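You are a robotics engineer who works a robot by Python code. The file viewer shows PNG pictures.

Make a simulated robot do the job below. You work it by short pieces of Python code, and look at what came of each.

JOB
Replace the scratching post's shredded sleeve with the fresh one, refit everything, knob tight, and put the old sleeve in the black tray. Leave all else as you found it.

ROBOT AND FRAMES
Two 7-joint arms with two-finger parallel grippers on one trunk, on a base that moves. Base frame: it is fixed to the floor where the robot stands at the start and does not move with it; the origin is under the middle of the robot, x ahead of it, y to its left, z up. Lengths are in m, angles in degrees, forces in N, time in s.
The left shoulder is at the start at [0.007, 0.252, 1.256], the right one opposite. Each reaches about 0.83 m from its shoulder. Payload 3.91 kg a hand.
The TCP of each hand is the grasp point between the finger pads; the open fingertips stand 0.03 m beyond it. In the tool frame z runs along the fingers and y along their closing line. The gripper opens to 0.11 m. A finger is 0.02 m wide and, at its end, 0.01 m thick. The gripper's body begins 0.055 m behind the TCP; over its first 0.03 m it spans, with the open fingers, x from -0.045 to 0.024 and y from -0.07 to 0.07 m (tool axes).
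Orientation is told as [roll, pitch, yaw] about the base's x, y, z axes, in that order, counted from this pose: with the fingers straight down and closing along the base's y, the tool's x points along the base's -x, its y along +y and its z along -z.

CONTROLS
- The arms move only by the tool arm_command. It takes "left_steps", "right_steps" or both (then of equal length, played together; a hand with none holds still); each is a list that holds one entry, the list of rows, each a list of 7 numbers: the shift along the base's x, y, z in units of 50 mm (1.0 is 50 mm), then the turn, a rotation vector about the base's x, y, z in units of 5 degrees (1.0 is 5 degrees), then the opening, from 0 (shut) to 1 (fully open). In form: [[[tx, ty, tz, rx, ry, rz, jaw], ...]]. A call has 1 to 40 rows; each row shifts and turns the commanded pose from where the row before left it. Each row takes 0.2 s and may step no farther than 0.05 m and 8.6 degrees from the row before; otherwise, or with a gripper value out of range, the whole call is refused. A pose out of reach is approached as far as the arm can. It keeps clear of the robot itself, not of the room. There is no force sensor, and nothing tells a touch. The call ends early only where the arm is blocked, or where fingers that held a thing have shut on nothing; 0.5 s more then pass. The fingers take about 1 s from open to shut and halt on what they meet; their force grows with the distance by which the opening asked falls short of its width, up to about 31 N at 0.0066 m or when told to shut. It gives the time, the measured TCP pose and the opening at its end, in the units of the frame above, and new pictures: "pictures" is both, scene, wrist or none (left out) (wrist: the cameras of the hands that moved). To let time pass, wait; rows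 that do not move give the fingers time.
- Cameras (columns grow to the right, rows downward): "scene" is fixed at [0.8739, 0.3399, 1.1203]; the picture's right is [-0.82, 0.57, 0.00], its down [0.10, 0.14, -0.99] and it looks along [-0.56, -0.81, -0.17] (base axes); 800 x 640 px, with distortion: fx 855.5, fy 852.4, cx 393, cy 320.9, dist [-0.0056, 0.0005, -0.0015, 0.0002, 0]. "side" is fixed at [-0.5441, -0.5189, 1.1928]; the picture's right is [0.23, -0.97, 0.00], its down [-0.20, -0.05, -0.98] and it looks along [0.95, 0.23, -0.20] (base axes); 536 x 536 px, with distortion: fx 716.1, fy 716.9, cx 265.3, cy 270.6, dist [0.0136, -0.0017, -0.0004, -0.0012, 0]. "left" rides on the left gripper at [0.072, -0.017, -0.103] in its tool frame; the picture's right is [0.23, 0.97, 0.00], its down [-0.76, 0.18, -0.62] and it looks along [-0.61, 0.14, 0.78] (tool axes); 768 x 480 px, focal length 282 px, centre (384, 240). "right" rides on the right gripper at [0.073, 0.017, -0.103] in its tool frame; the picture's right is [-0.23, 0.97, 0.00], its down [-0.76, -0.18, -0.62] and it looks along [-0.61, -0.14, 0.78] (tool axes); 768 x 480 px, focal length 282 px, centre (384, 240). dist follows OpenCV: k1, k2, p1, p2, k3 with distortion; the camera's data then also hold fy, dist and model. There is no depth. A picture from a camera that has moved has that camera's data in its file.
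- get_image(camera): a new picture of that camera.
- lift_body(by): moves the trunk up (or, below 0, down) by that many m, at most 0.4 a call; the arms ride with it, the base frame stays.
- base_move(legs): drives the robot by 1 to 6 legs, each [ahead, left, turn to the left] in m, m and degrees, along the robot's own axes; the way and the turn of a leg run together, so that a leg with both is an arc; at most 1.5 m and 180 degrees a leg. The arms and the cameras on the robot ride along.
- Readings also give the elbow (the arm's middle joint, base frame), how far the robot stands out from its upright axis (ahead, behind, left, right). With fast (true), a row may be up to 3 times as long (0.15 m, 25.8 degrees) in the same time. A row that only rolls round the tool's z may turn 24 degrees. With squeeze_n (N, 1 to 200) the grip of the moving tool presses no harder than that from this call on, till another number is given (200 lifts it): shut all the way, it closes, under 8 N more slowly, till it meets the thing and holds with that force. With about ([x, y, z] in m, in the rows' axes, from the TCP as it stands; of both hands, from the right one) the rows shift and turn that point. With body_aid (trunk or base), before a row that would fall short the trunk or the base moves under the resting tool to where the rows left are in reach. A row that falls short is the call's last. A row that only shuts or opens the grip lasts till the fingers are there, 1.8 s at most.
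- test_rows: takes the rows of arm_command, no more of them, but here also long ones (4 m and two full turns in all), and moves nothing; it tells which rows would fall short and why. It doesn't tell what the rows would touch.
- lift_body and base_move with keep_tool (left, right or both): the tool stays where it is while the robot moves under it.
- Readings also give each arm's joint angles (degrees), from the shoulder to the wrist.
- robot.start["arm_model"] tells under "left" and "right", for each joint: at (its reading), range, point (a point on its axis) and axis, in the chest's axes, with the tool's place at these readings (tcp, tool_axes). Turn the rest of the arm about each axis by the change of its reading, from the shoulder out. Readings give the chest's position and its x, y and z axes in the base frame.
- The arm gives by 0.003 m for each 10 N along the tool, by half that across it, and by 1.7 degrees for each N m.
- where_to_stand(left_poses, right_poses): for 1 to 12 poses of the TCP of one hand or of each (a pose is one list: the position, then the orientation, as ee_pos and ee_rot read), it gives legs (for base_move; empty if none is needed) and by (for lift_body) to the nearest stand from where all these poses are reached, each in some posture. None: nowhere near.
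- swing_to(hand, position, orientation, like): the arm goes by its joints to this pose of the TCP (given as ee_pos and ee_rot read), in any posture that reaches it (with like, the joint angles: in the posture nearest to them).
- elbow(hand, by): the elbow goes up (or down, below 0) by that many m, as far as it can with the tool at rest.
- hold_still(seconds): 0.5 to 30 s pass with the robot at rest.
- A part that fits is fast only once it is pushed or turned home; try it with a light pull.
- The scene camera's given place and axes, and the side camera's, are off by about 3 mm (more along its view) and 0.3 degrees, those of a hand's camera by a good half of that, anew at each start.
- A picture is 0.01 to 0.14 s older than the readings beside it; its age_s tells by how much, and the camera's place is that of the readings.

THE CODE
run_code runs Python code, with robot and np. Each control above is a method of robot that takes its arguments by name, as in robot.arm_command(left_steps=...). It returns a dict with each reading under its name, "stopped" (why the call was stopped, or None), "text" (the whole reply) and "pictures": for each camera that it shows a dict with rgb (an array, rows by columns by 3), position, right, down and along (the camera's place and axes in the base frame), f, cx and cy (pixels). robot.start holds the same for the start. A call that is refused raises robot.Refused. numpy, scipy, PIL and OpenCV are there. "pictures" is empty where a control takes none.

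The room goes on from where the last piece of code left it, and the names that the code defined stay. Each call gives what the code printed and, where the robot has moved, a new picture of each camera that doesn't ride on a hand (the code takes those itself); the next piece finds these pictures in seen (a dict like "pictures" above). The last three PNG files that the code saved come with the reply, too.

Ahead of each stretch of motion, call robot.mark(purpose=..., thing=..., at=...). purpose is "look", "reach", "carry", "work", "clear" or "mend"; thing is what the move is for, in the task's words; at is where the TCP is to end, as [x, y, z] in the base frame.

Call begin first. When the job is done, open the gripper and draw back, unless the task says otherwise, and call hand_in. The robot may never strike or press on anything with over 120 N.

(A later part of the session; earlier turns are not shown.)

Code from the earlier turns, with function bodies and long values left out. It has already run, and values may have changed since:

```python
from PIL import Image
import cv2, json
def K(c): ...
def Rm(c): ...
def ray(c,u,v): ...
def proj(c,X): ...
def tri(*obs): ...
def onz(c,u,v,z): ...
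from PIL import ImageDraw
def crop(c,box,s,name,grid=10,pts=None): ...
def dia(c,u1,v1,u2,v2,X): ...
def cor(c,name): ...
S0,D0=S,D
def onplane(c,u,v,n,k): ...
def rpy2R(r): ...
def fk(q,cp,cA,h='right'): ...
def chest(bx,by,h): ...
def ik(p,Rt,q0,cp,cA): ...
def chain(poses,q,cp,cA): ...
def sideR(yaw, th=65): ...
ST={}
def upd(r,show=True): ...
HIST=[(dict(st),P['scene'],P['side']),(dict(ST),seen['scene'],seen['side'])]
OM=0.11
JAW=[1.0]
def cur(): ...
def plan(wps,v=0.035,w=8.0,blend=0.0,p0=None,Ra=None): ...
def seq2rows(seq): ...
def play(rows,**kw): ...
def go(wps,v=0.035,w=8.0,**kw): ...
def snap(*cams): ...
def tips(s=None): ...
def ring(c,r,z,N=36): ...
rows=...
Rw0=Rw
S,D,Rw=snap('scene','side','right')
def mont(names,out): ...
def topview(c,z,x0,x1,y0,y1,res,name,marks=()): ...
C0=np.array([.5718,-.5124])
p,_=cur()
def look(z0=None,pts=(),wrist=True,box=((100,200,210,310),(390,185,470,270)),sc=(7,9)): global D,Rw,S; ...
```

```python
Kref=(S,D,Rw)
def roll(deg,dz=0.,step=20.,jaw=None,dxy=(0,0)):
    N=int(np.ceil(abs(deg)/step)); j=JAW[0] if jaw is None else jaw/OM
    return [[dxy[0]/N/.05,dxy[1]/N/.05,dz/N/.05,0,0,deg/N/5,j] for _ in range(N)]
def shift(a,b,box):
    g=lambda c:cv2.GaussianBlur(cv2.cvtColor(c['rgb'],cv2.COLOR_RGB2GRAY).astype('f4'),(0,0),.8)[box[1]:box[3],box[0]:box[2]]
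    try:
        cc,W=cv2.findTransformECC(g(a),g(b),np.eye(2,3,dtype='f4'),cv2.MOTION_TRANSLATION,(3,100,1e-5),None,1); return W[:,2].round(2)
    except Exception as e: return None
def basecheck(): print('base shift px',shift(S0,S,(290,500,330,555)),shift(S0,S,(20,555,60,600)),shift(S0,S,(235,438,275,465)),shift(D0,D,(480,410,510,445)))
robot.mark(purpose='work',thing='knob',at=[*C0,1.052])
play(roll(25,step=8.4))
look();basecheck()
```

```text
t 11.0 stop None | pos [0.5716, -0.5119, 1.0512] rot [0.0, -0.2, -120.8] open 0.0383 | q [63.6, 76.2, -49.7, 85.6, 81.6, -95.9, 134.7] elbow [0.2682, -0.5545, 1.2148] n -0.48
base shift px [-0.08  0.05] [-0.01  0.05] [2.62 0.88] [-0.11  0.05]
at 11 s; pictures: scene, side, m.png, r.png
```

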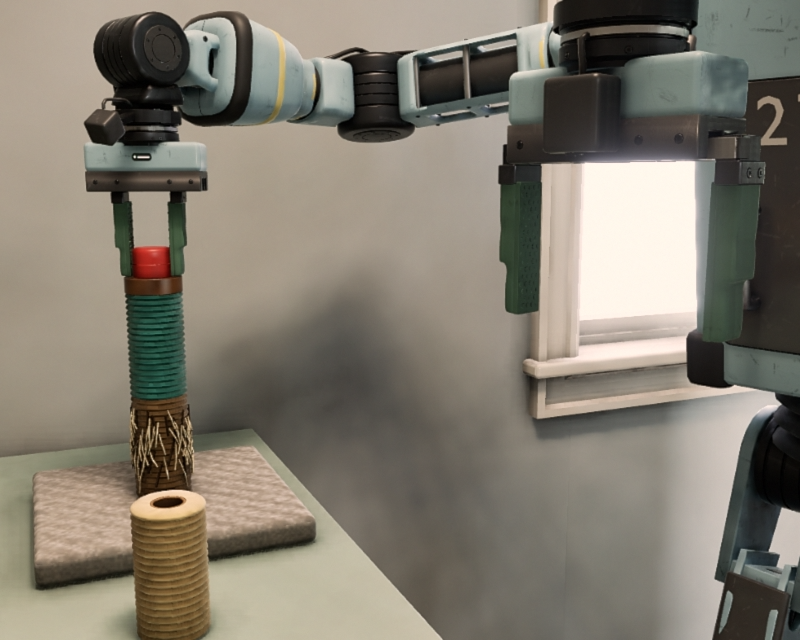

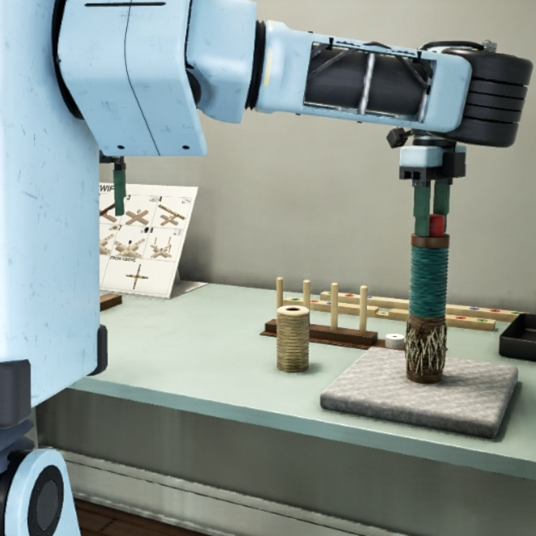

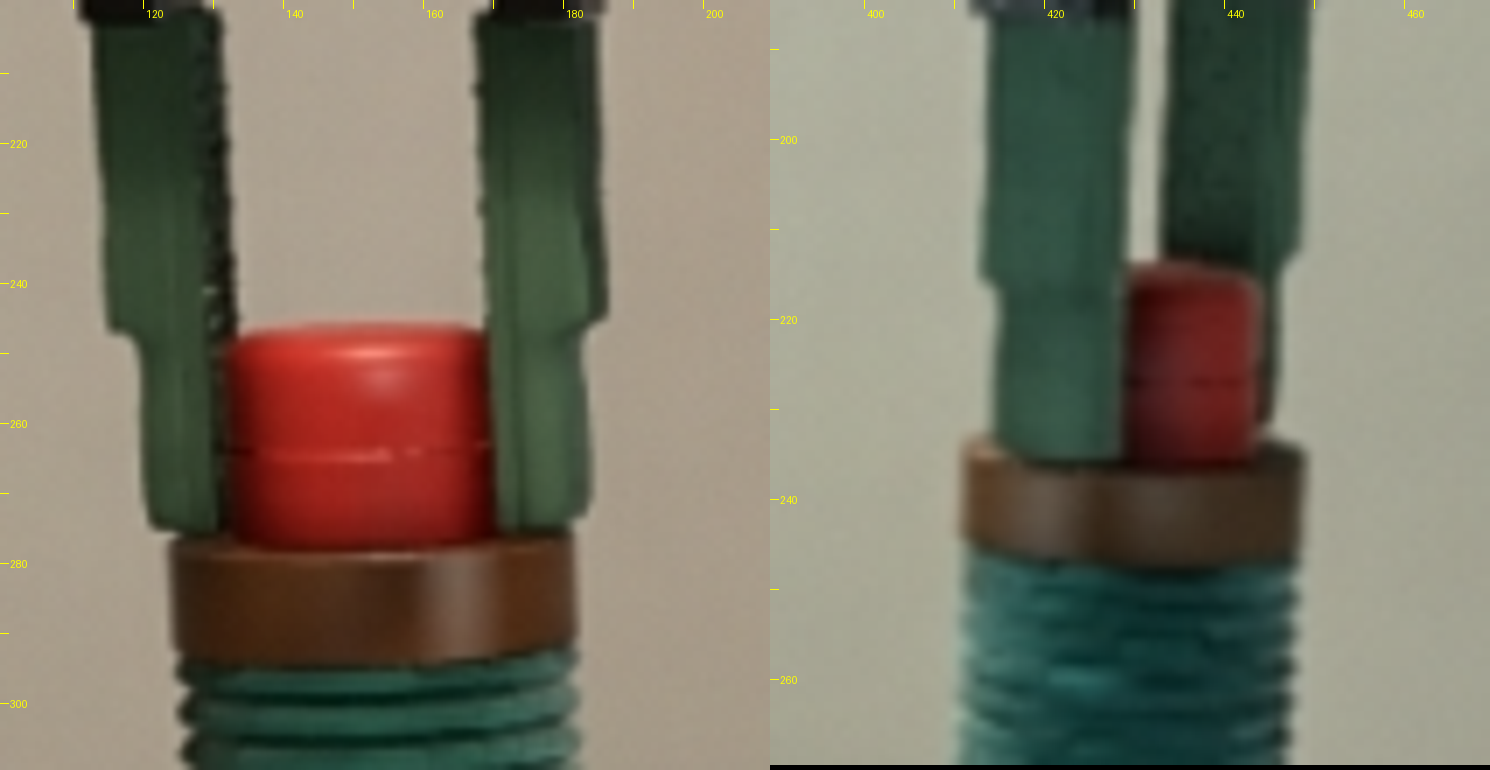

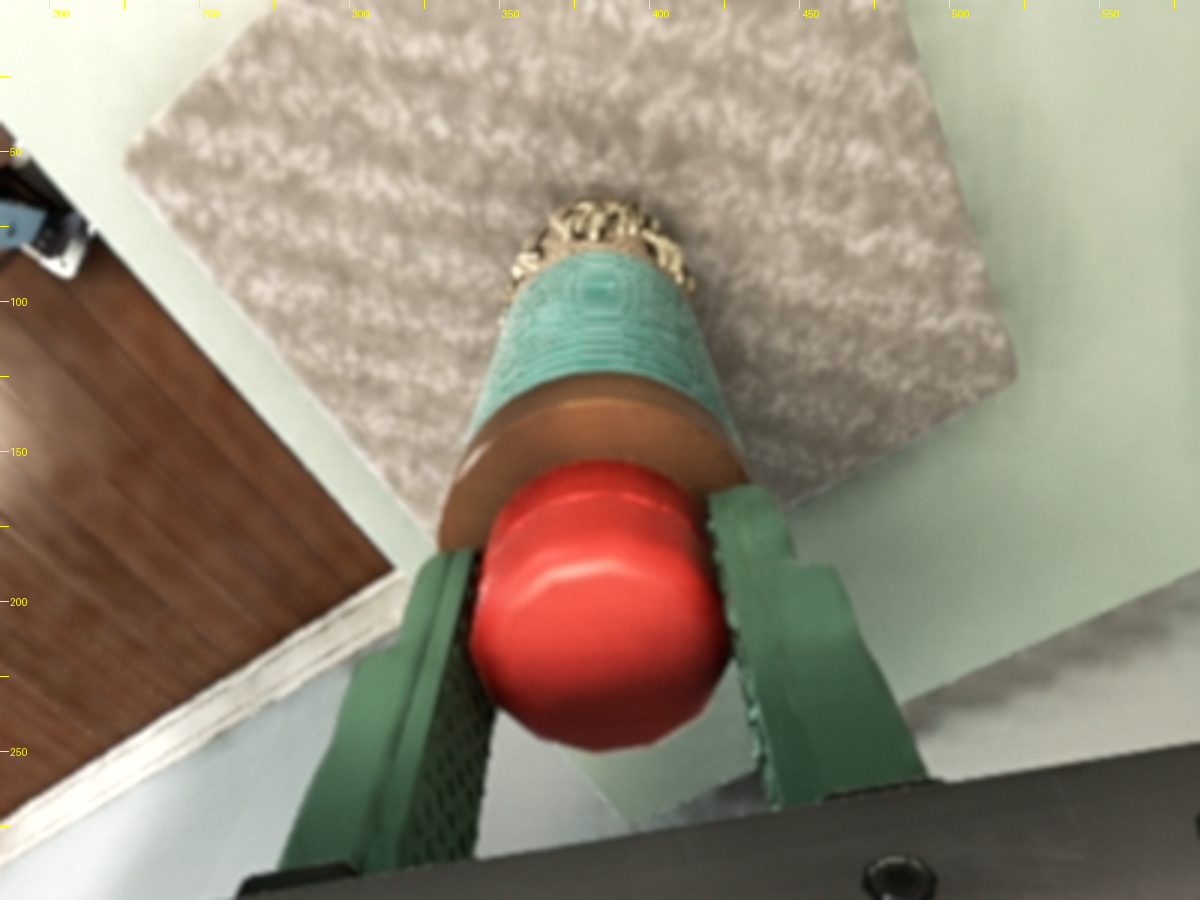

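```python
def redtop(c,box):
    a=c['rgb'][box[1]:box[3],box[0]:box[2]].astype(float)
    m=(a[...,0]>1.9*a[...,1])&(a[...,0]>50)&(a[...,2]>0.8*a[...,1])
    ys,xs=np.nonzero(m); return xs.min()+box[0],xs.max()+box[0],ys.min()+box[1],ys.max()+box[1]
rows=roll(288,dz=0.0025)
try: print(robot.test_rows(right_steps=[rows])['text']); play(rows)
except robot.Refused as e: print('refused',e)
look(pts=ring(C0,.0197,1.033));basecheck()
```

```text
every row is in reach
t 14.3 stop None | pos [0.5721, -0.5111, 1.0527] rot [0.0, -0.2, 167.2] open 0.0383 | q [66.5, 76.9, -53.1, 85.7, 82.8, -95.2, -153.2] elbow [0.268, -0.5552, 1.2182] n -0.48
base shift px [-0.06  0.06] [0.04 0.03] [2.02 0.97] [-0.06  0.07]
at 14 s; pictures: scene, side, m.png, r.png
```

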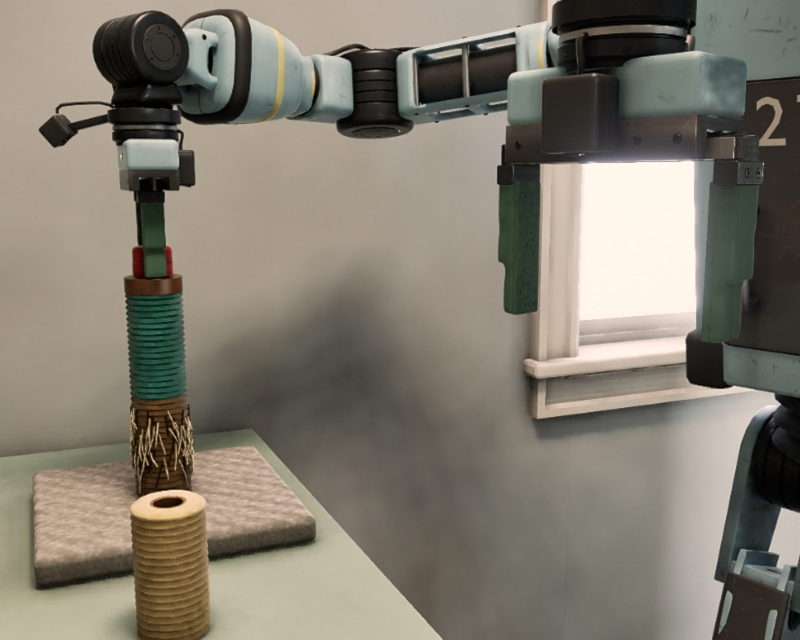

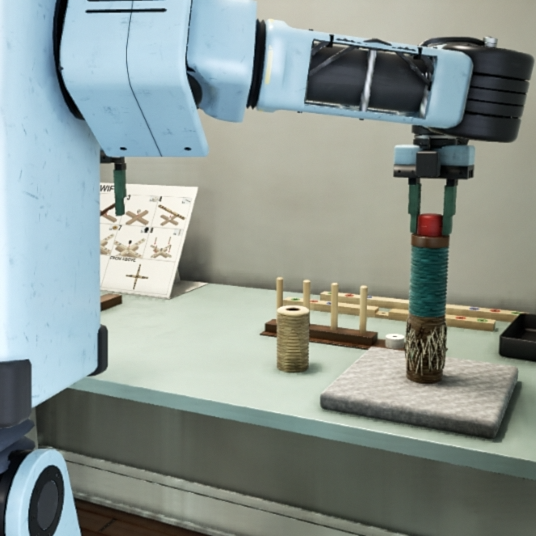

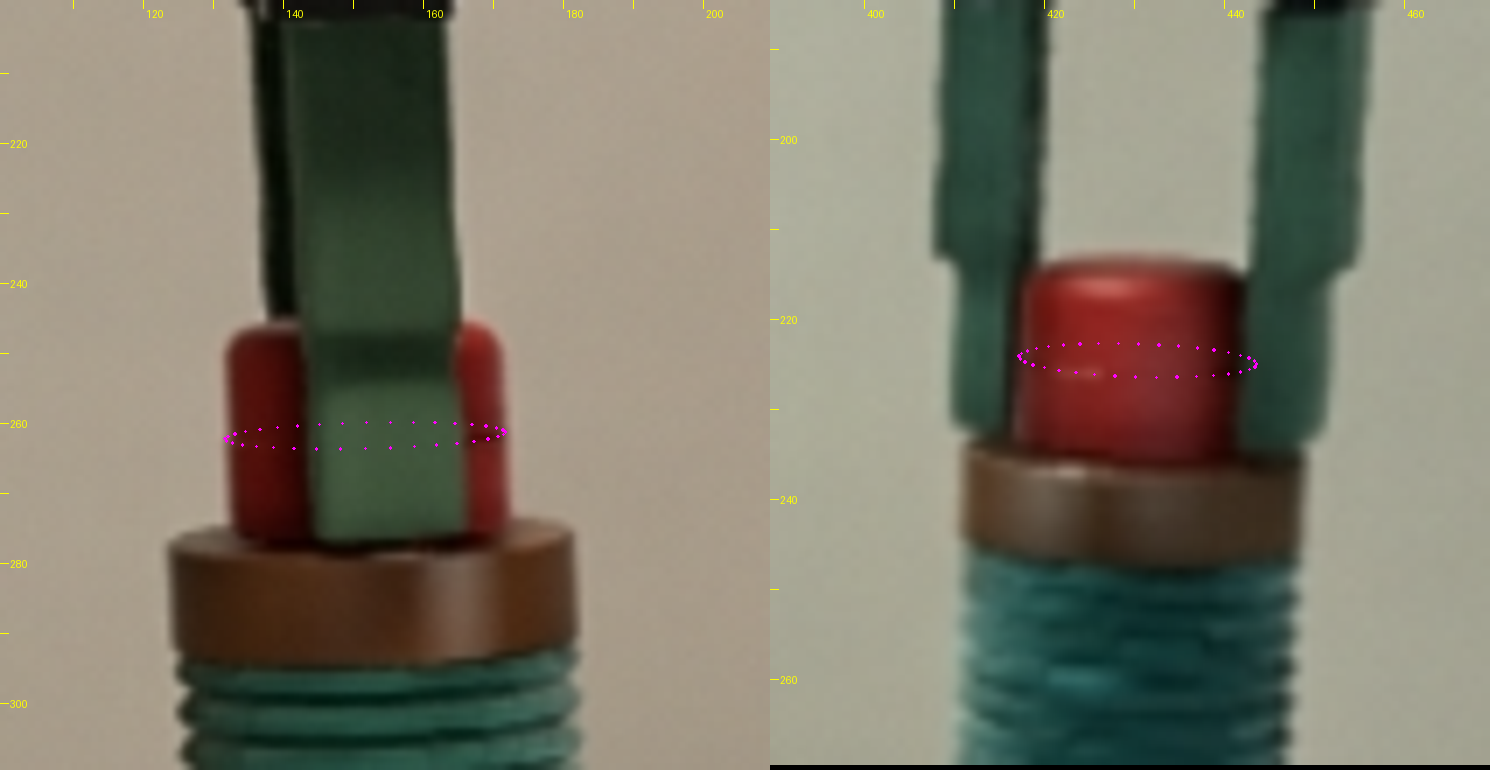

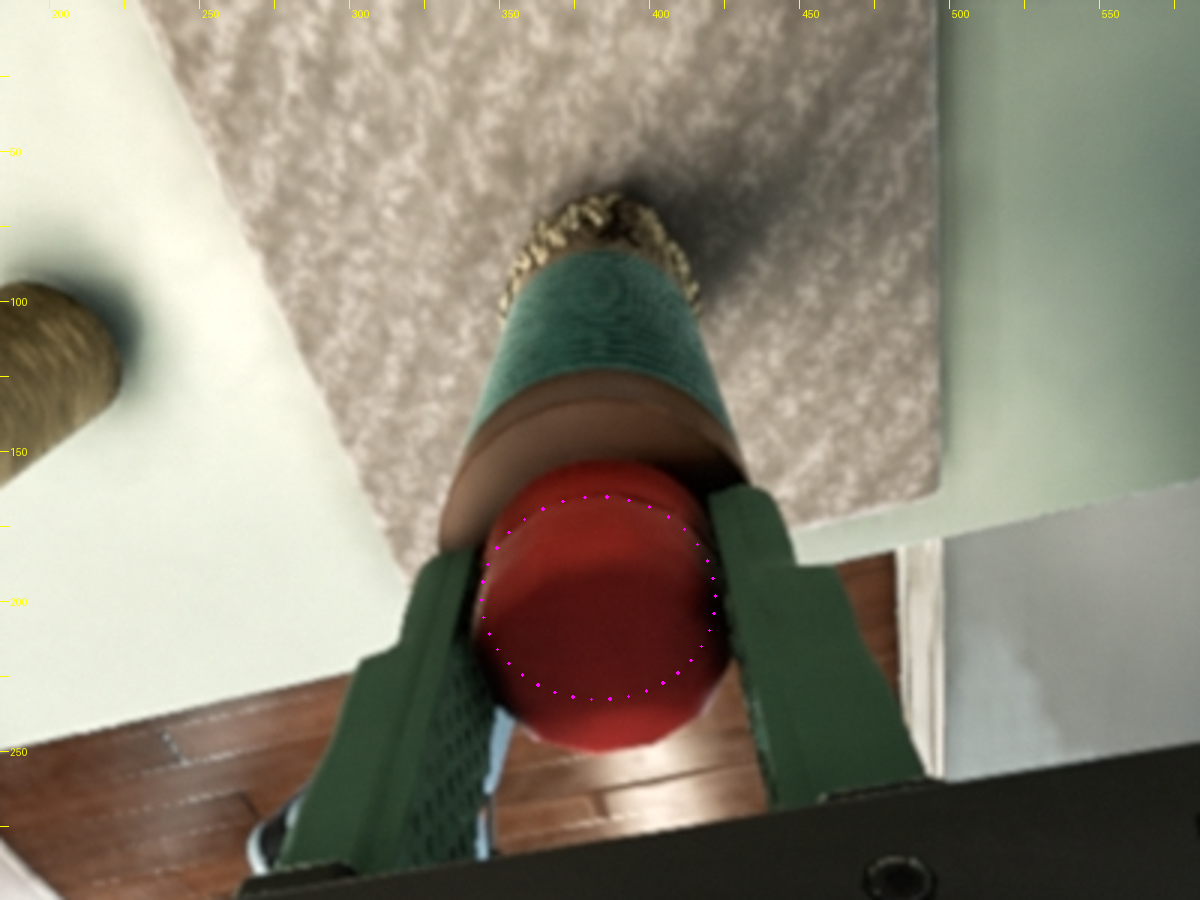

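```python
def vedge(c,u0,u1,v0,v1):
    a=c['rgb'][v0:v1,u0:u1].astype(float).mean(1); g=a[:,1]/a[:,0]
    hi=g[:3].mean(); lum=a[:,1]; top=lum[:3].mean(); k=int(np.argmax(g<0.6*hi)); lo=lum[k+1:k+3].mean()
    w=np.clip((lum[max(0,k-4):k+2]-lo)/(top-lo),0,1); return round(v0+max(0,k-4)-.5+w.sum(),2)
def knobtop(): print('knob top px: scene',vedge(S,146,156,225,260),'(tight',vedge(S0,146,156,225,260),') side',vedge(D,427,434,198,225),'(tight',vedge(D0,427,434,198,225),')')
knobtop()
def grip(op): return [[0,0,0,0,0,0,op/OM]]
play(grip(0.054)+roll(-313,dz=-0.0012,step=23,jaw=0.054))
S,D=snap('scene','side');knobtop()
p,_=cur();print('off',(p[:2]-C0).round(4))
play(grip(0)+roll(313,dz=0.003,jaw=0))
look(pts=ring(C0,.0197,1.033));basecheck();knobtop()
```

```text
knob top px: scene 226.38 (tight 246.38 ) side 213.1 (tight 214.02 )
t 18.0 stop None | pos [0.5715, -0.5126, 1.0525] rot [-0.2, 0.0, -146.3] open 0.0545 | q [61.9, 76.0, -47.0, 85.5, 81.3, -96.7, 159.9] elbow [0.2653, -0.5553, 1.2126] n -0.48
knob top px: scene 244.86 (tight 246.38 ) side 213.91 (tight 214.02 )
off [-0.0003 -0.0002]
t 22.1 stop None | pos [0.5717, -0.5116, 1.0528] rot [-0.1, 0.0, 167.1] open 0.038 | q [65.5, 76.8, -52.1, 85.7, 82.7, -95.3, -153.2] elbow [0.2659, -0.5573, 1.2186] n -0.48
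base shift px [-0.08  0.05] [0.02 0.03] [2.2  0.98] [-0.1   0.09]
knob top px: scene 226.39 (tight 246.38 ) side 212.7 (tight 214.02 )
at 22 s; pictures: scene, side, m.png, r.png
```

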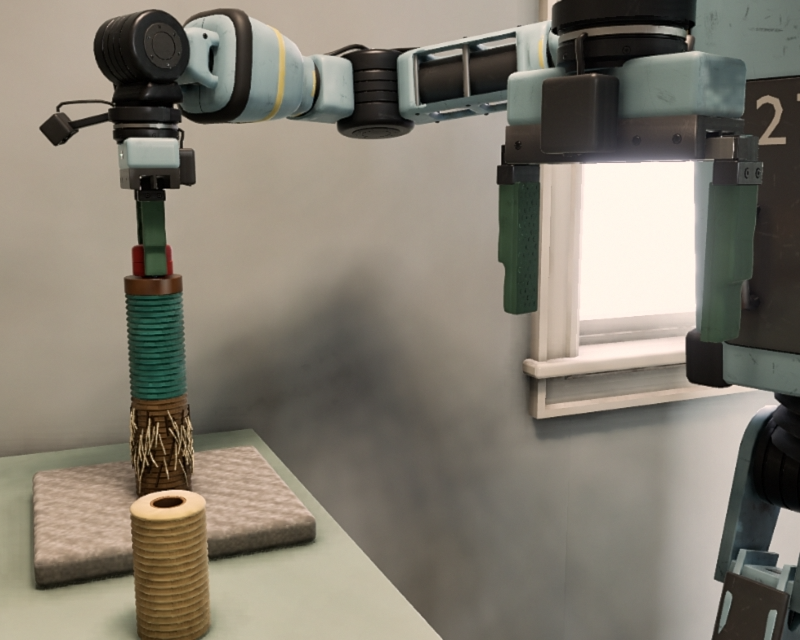

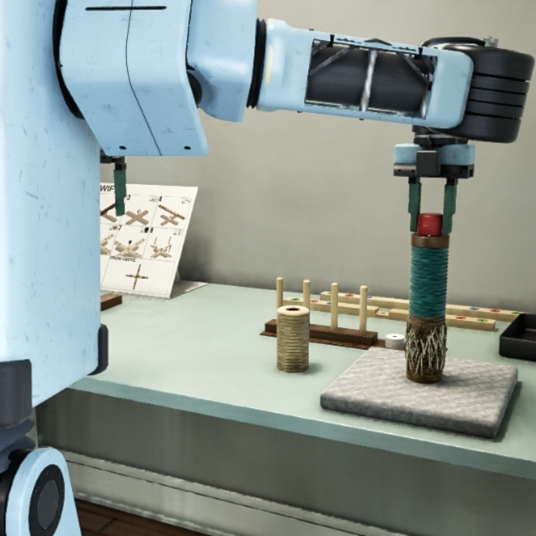

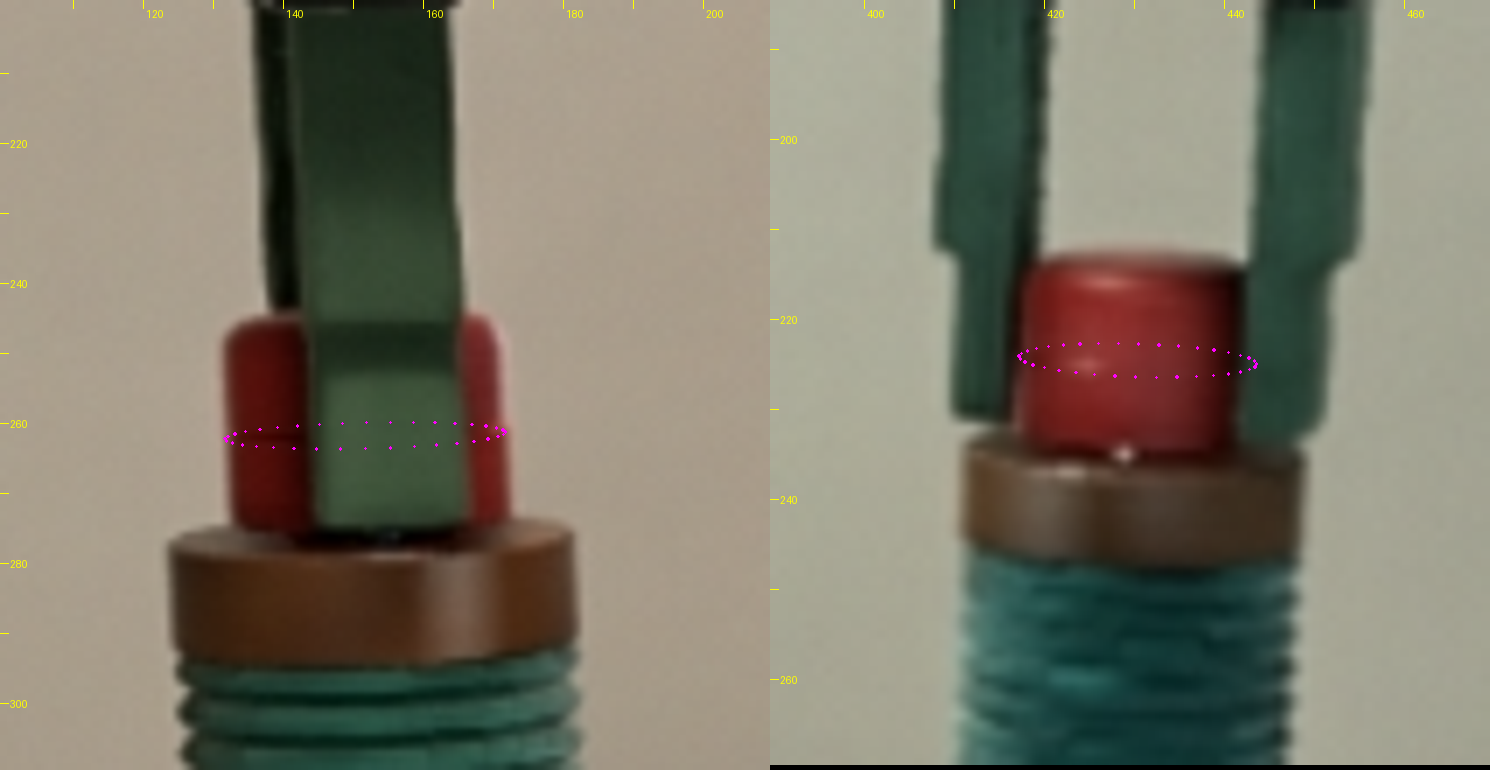

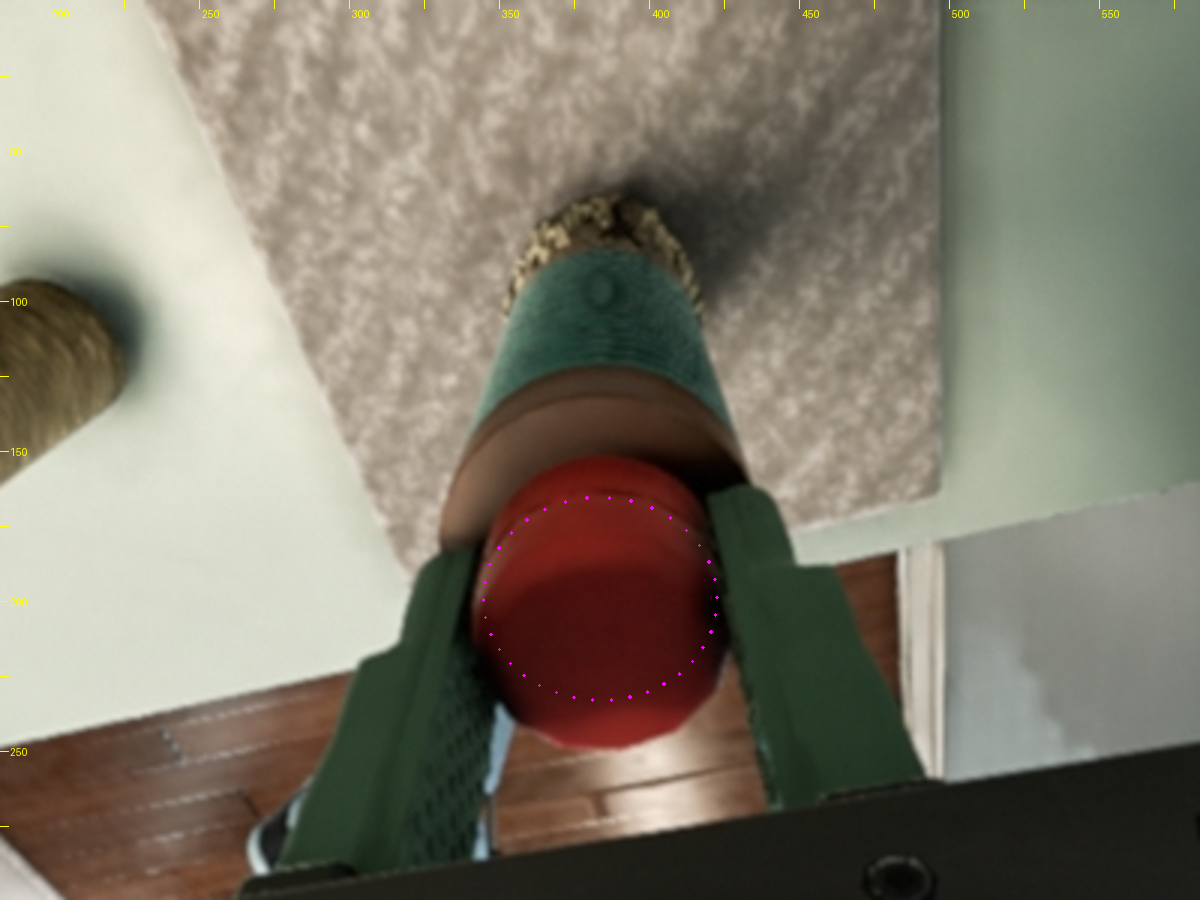

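```python
Sa,Da=S,D
play([[0,0,0.0018/.05,0,0,0,0]])
look(pts=ring(C0,.0197,1.033),wrist=False);basecheck();knobtop()
print('knob',shift(Sa,S,(126,238,176,256)),'cap',shift(Sa,S,(118,283,188,310)))
```

```text
t 22.4 stop None | pos [0.5717, -0.5116, 1.0528] rot [-0.1, -0.1, 167.1] open 0.038 | q [65.6, 76.7, -52.1, 85.6, 82.6, -95.4, -153.3] elbow [0.2659, -0.5573, 1.2186] n -0.48
base shift px [-0.08  0.05] [0.02 0.03] [1.99 0.98] [-0.1   0.09]
knob top px: scene 226.5 (tight 246.38 ) side 212.7 (tight 214.02 )
knob [0.02 0.01] cap [-0.01 -0.01]
at 22 s; pictures: scene, side, m.png
```

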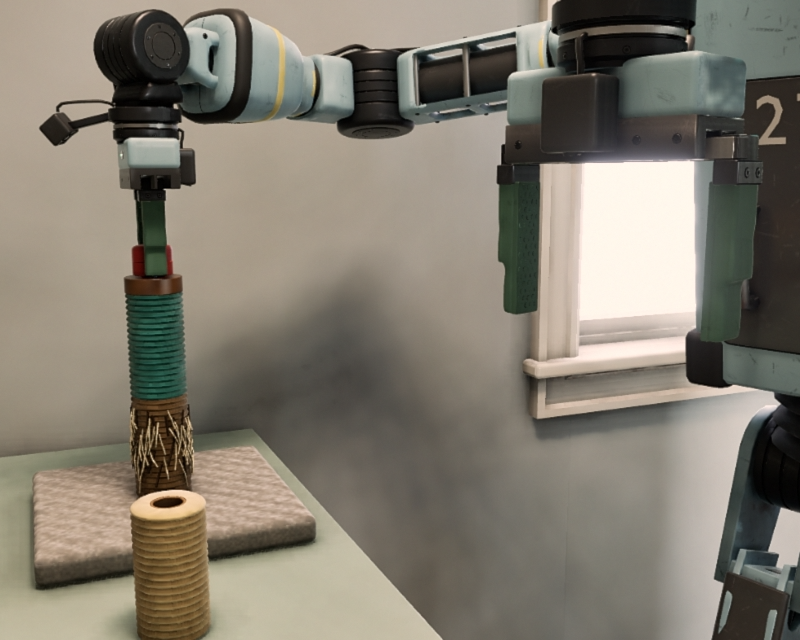

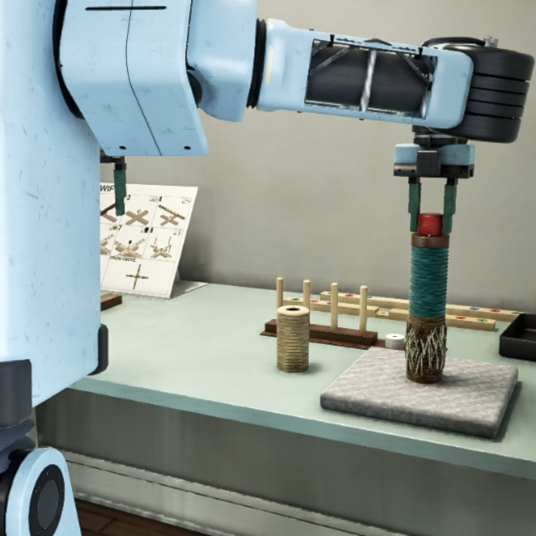

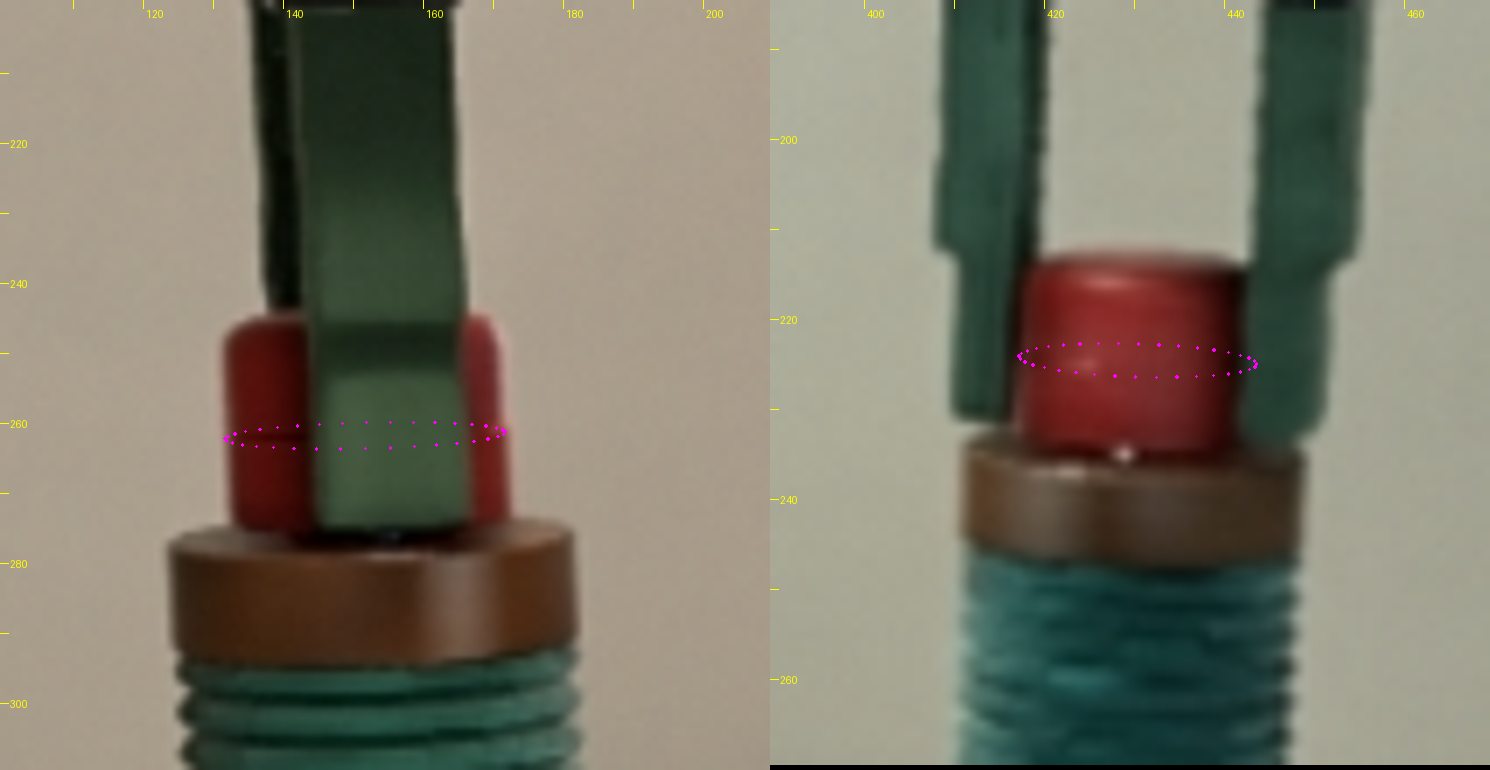

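```python
Sa,Da=S,D
play([[0,0,-0.003/.05,0,0,0,0]]+grip(0.054)+roll(-313,dz=-0.0003,step=23,jaw=0.054))
S,D=snap('scene','side');knobtop()
p,_=cur();print('off',(p[:2]-C0).round(4))
play(grip(0)+roll(313,dz=0.004,jaw=0))
look(pts=ring(C0,.0197,1.033),wrist=False);basecheck();knobtop()
print('knob',shift(Sa,S,(126,238,176,256)),'cap',shift(Sa,S,(118,283,188,310)))
```

```text
t 26.3 stop None | pos [0.5704, -0.5108, 1.0529] rot [-0.1, -0.1, -146.2] open 0.0542 | q [61.7, 76.0, -46.9, 85.9, 81.2, -96.8, 160.1] elbow [0.2674, -0.5564, 1.2113] n -0.48
knob top px: scene 243.89 (tight 246.38 ) side 213.14 (tight 214.02 )
off [-0.0014  0.0016]
t 30.4 stop None | pos [0.571, -0.5118, 1.0553] rot [0.0, 0.1, 166.6] open 0.0389 | q [66.2, 77.0, -52.7, 86.0, 82.7, -95.4, -152.4] elbow [0.266, -0.5568, 1.2187] n -0.48
base shift px [0.03 0.05] [0.14 0.04] [2.35 1.06] [-0.13  0.1 ]
knob top px: scene 226.5 (tight 246.38 ) side 212.19 (tight 214.02 )
knob [ 0.49 -1.03] cap [ 0.16 -0.01]
at 30 s; pictures: scene, side, m.png
```

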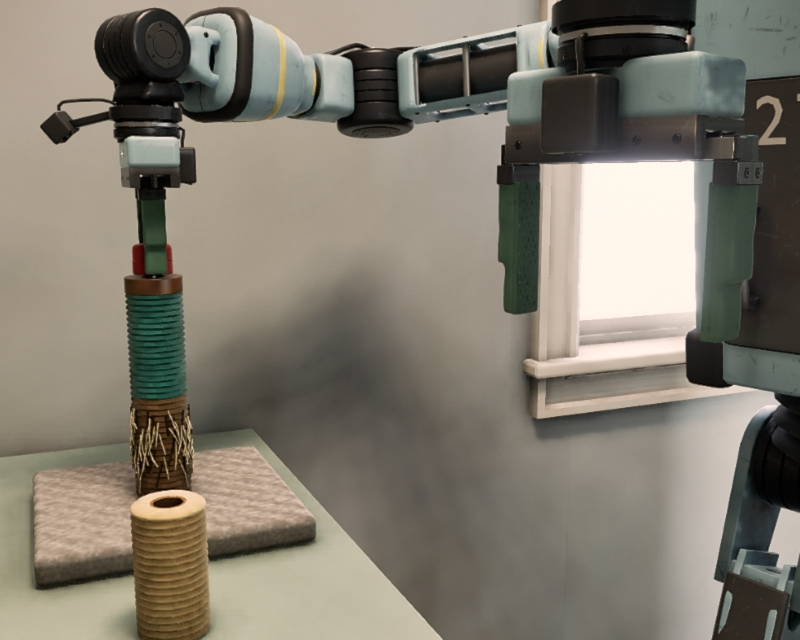

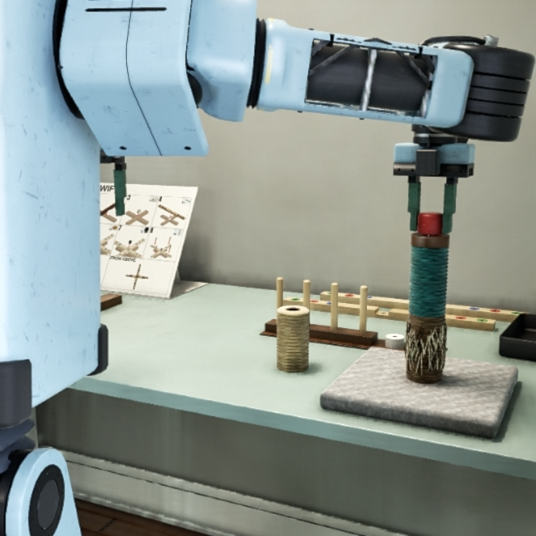

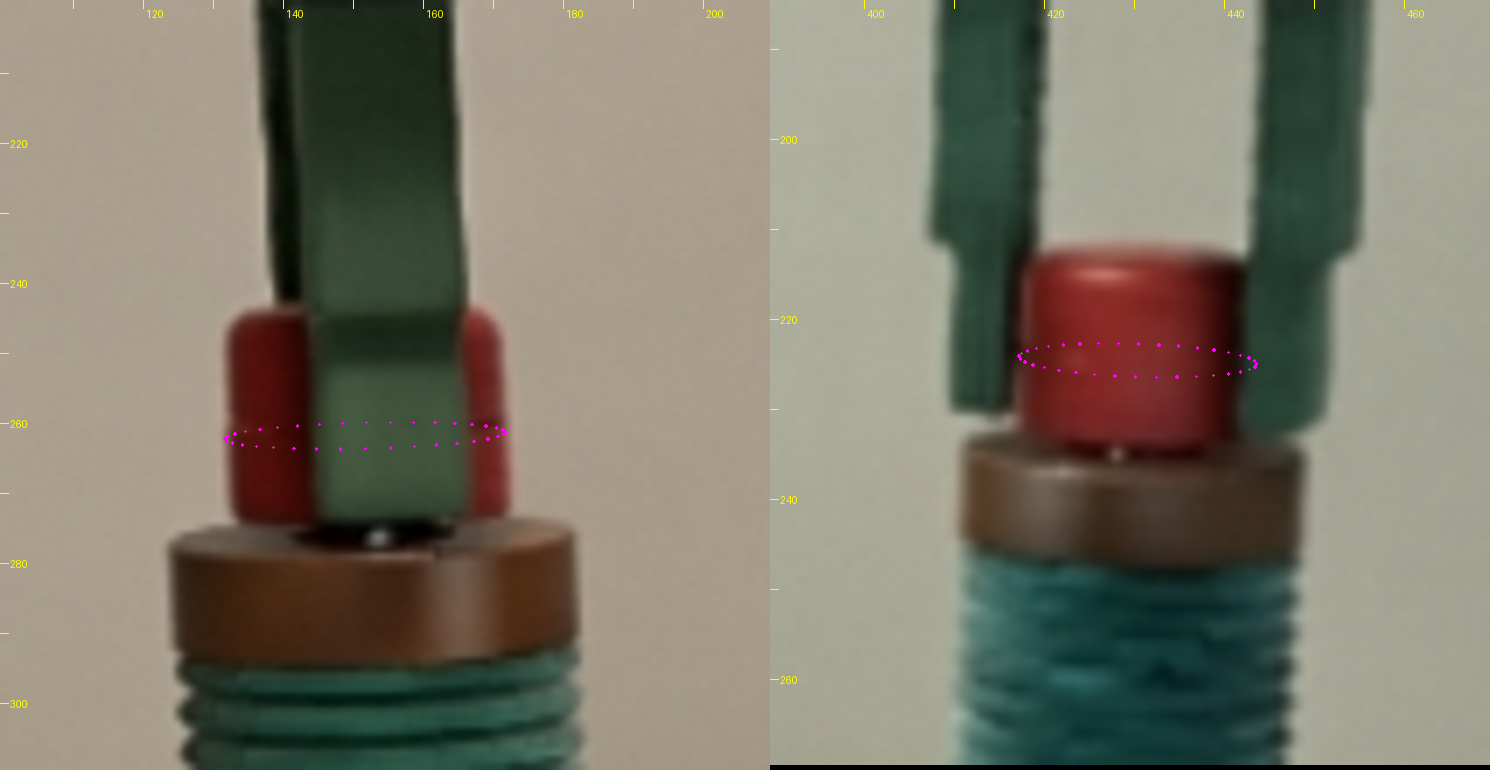

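```python
def stroke(dxy=(0,0)):
    global S,D
    Sa=S
    play([[0,0,-0.0025/.05,0,0,0,0]]+grip(0.054)+roll(-313,dz=-0.0001,step=23,jaw=0.054,dxy=dxy))
    S,D=snap('scene','side');knobtop()
    p,_=cur();print('off',(p[:2]-C0).round(4))
    play(grip(0)+roll(313,dz=0.004,jaw=0))
    look(pts=ring(C0,.0197,1.033),wrist=False);basecheck();knobtop()
    print('knob',shift(Sa,S,(126,234,176,254)),'cap',shift(Sa,S,(118,283,188,310)))
stroke((0.0006,-0.0008))
```

```text
t 34.1 stop None | pos [0.5695, -0.5127, 1.0536] rot [0.2, -0.2, -146.3] open 0.0538 | q [64.1, 76.8, -49.6, 86.1, 81.9, -96.2, 160.3] elbow [0.267, -0.5584, 1.2165] n -0.48
knob top px: scene 242.79 (tight 246.38 ) side 212.73 (tight 214.02 )
off [-0.0023 -0.0003]
t 38.3 stop None | pos [0.5697, -0.5115, 1.0557] rot [0.2, -0.3, 166.8] open 0.0388 | q [66.2, 76.8, -52.5, 85.8, 82.6, -96.0, -152.9] elbow [0.2681, -0.5567, 1.2204] n -0.48
base shift px [ 0.07 -0.33] [ 0.94 -0.31] [2.88 1.02] [0.34 0.31]
knob top px: scene 226.5 (tight 246.38 ) side 211.38 (tight 214.02 )
knob [ 0.43 -1.22] cap [ 0.32 -0.13]
at 38 s; pictures: scene, side, m.png
```

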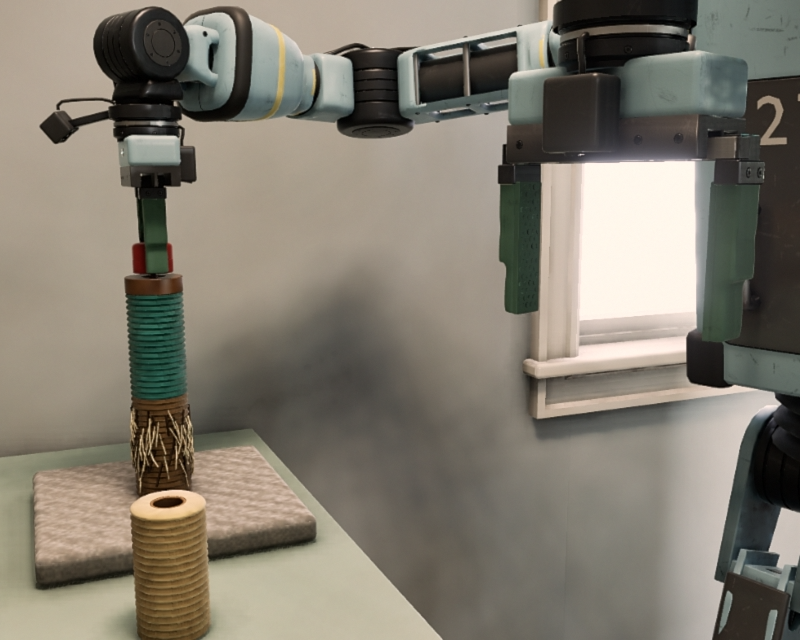

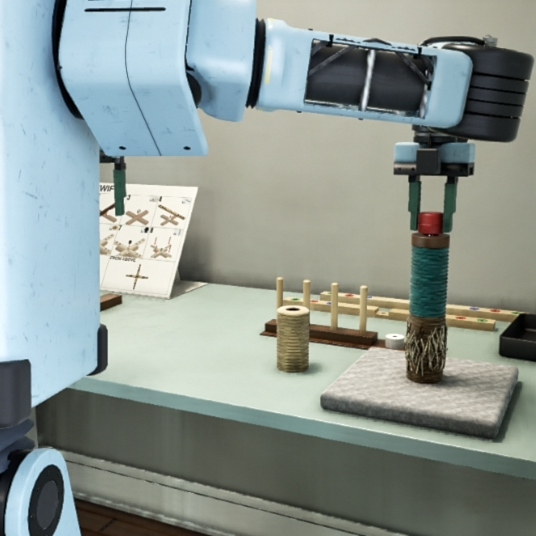

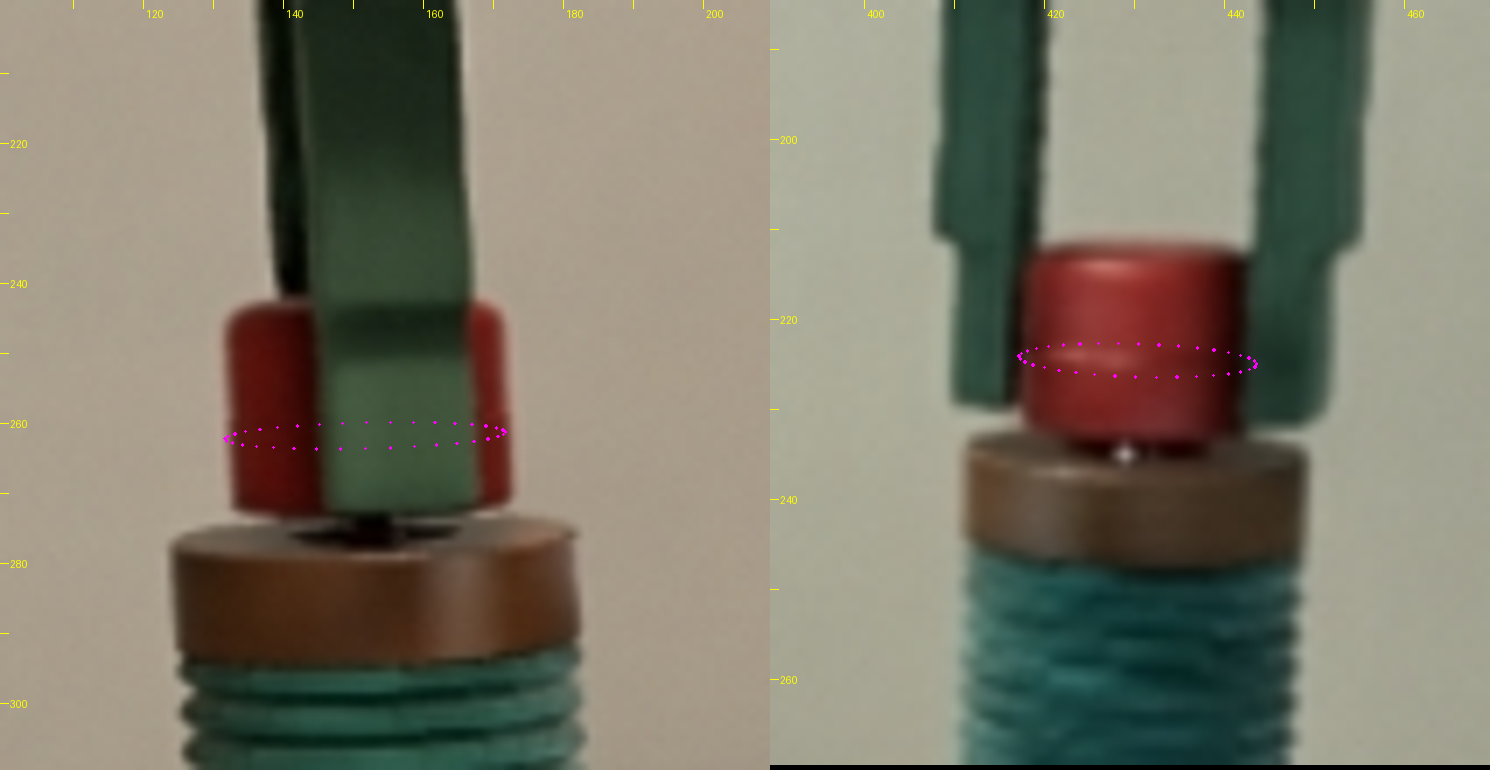

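```python
def stroke(dxy=(0,0),back=0.0022,up=0.0033):
    global S,D
    Sa=S
    play([[0,0,-back/.05,0,0,0,0]]+grip(0.054)+roll(-313,dz=0.0002,step=23,jaw=0.054,dxy=dxy))
    S,D=snap('scene','side');knobtop()
    p,_=cur();print('off',(p[:2]-C0).round(4))
    play(grip(0)+roll(313,dz=up,jaw=0))
    look(pts=ring(C0,.0197,1.033),wrist=False);basecheck();knobtop()
    print('knob',shift(Sa,S,(126,232,176,252)),'cap',shift(Sa,S,(118,283,188,310)))
stroke((0.0017,-0.0003),back=0.0025)
```

```text
t 42.1 stop None | pos [0.5712, -0.5127, 1.0549] rot [-0.1, -0.1, -146.2] open 0.0536 | q [62.9, 75.9, -47.6, 85.2, 81.3, -97.2, 159.7] elbow [0.2679, -0.5522, 1.2113] n -0.48
knob top px: scene 241.9 (tight 246.38 ) side 211.95 (tight 214.02 )
off [-0.0006 -0.0003]
t 46.4 stop None | pos [0.5727, -0.5131, 1.0588] rot [0.1, -0.2, 166.7] open 0.0379 | q [68.8, 76.7, -55.2, 84.9, 83.1, -95.7, -153.1] elbow [0.2679, -0.5572, 1.2211] n -0.48
base shift px [ 0.03 -0.33] [ 0.72 -0.28] [-1.64 -0.89] [0.33 0.29]
knob top px: scene 226.02 (tight 246.38 ) side 208.88 (tight 214.02 )
knob [-2.44 -2.97] cap [-0.14  0.03]
at 46 s; pictures: scene, side, m.png
```

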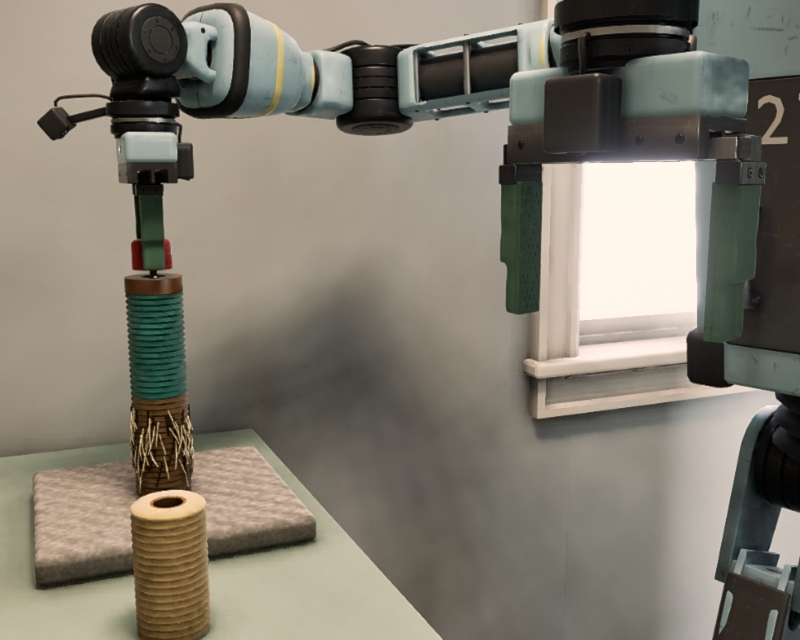

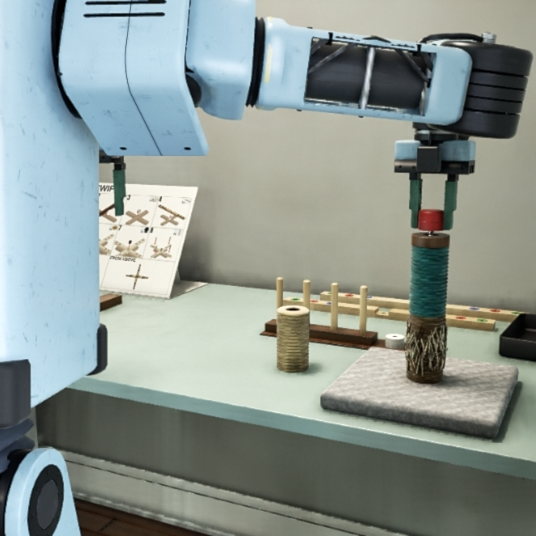

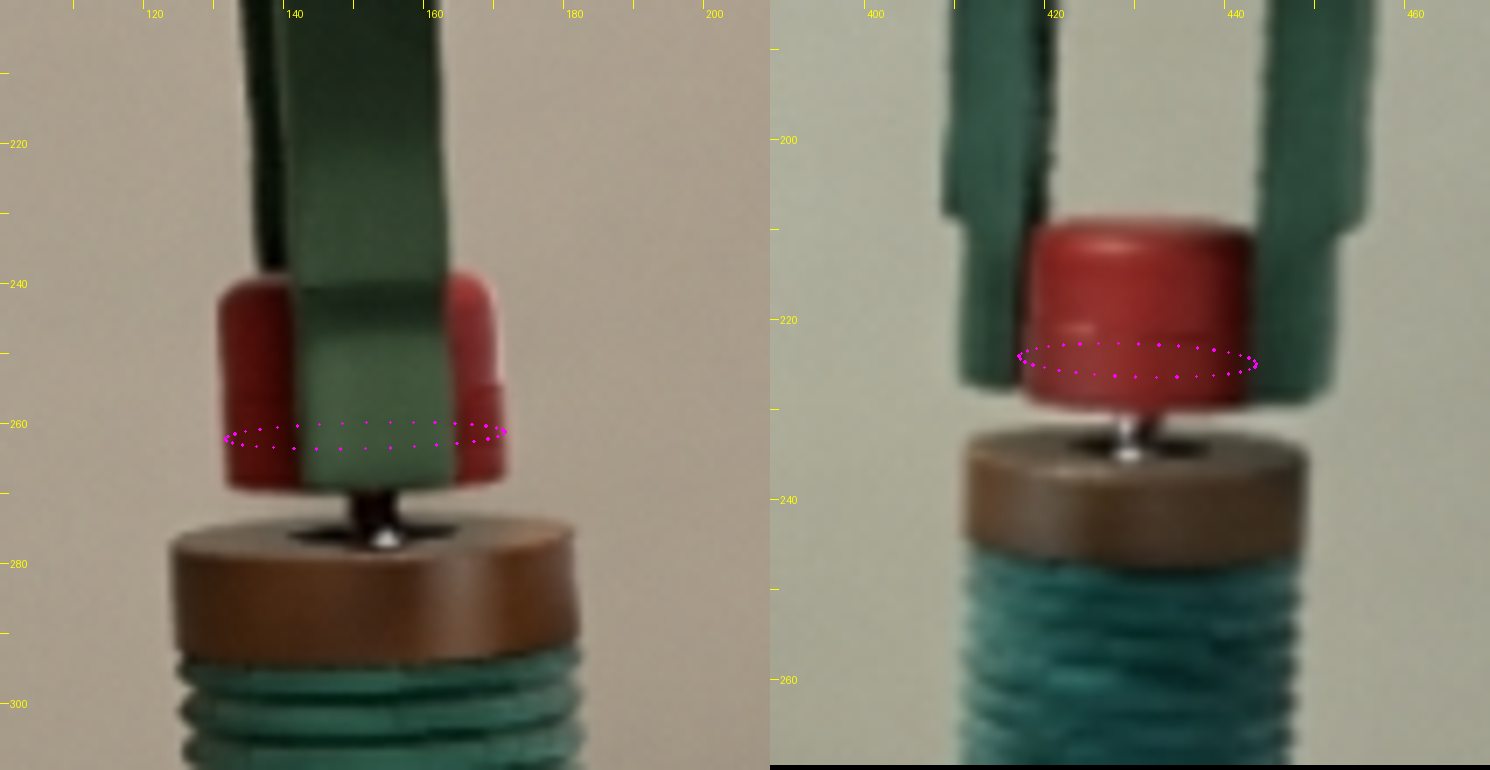

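```python
KN=np.array([0.55,-0.195])
robot.mark(purpose='carry',thing='knob',at=[*KN,0.79])
Kfree=(S,D,Rw,dict(ST))
play([[0,0,.004/.05,0,0,0,0],[0,0,.008/.05,0,0,0,0],[0,0,.013/.05,0,0,0,0]])
look();basecheck()
```

```text
t 47.5 stop None | pos [0.5726, -0.5127, 1.0822] rot [0.1, -0.2, 166.6] open 0.0379 | q [71.1, 76.6, -53.7, 84.9, 83.1, -99.4, -153.0] elbow [0.2716, -0.5575, 1.2257] n -0.48
base shift px [ 0.04 -0.35] [ 0.72 -0.28] [-0.59 -1.06] [0.31 0.29]
at 47 s; pictures: scene, side, m.png, r.png
```

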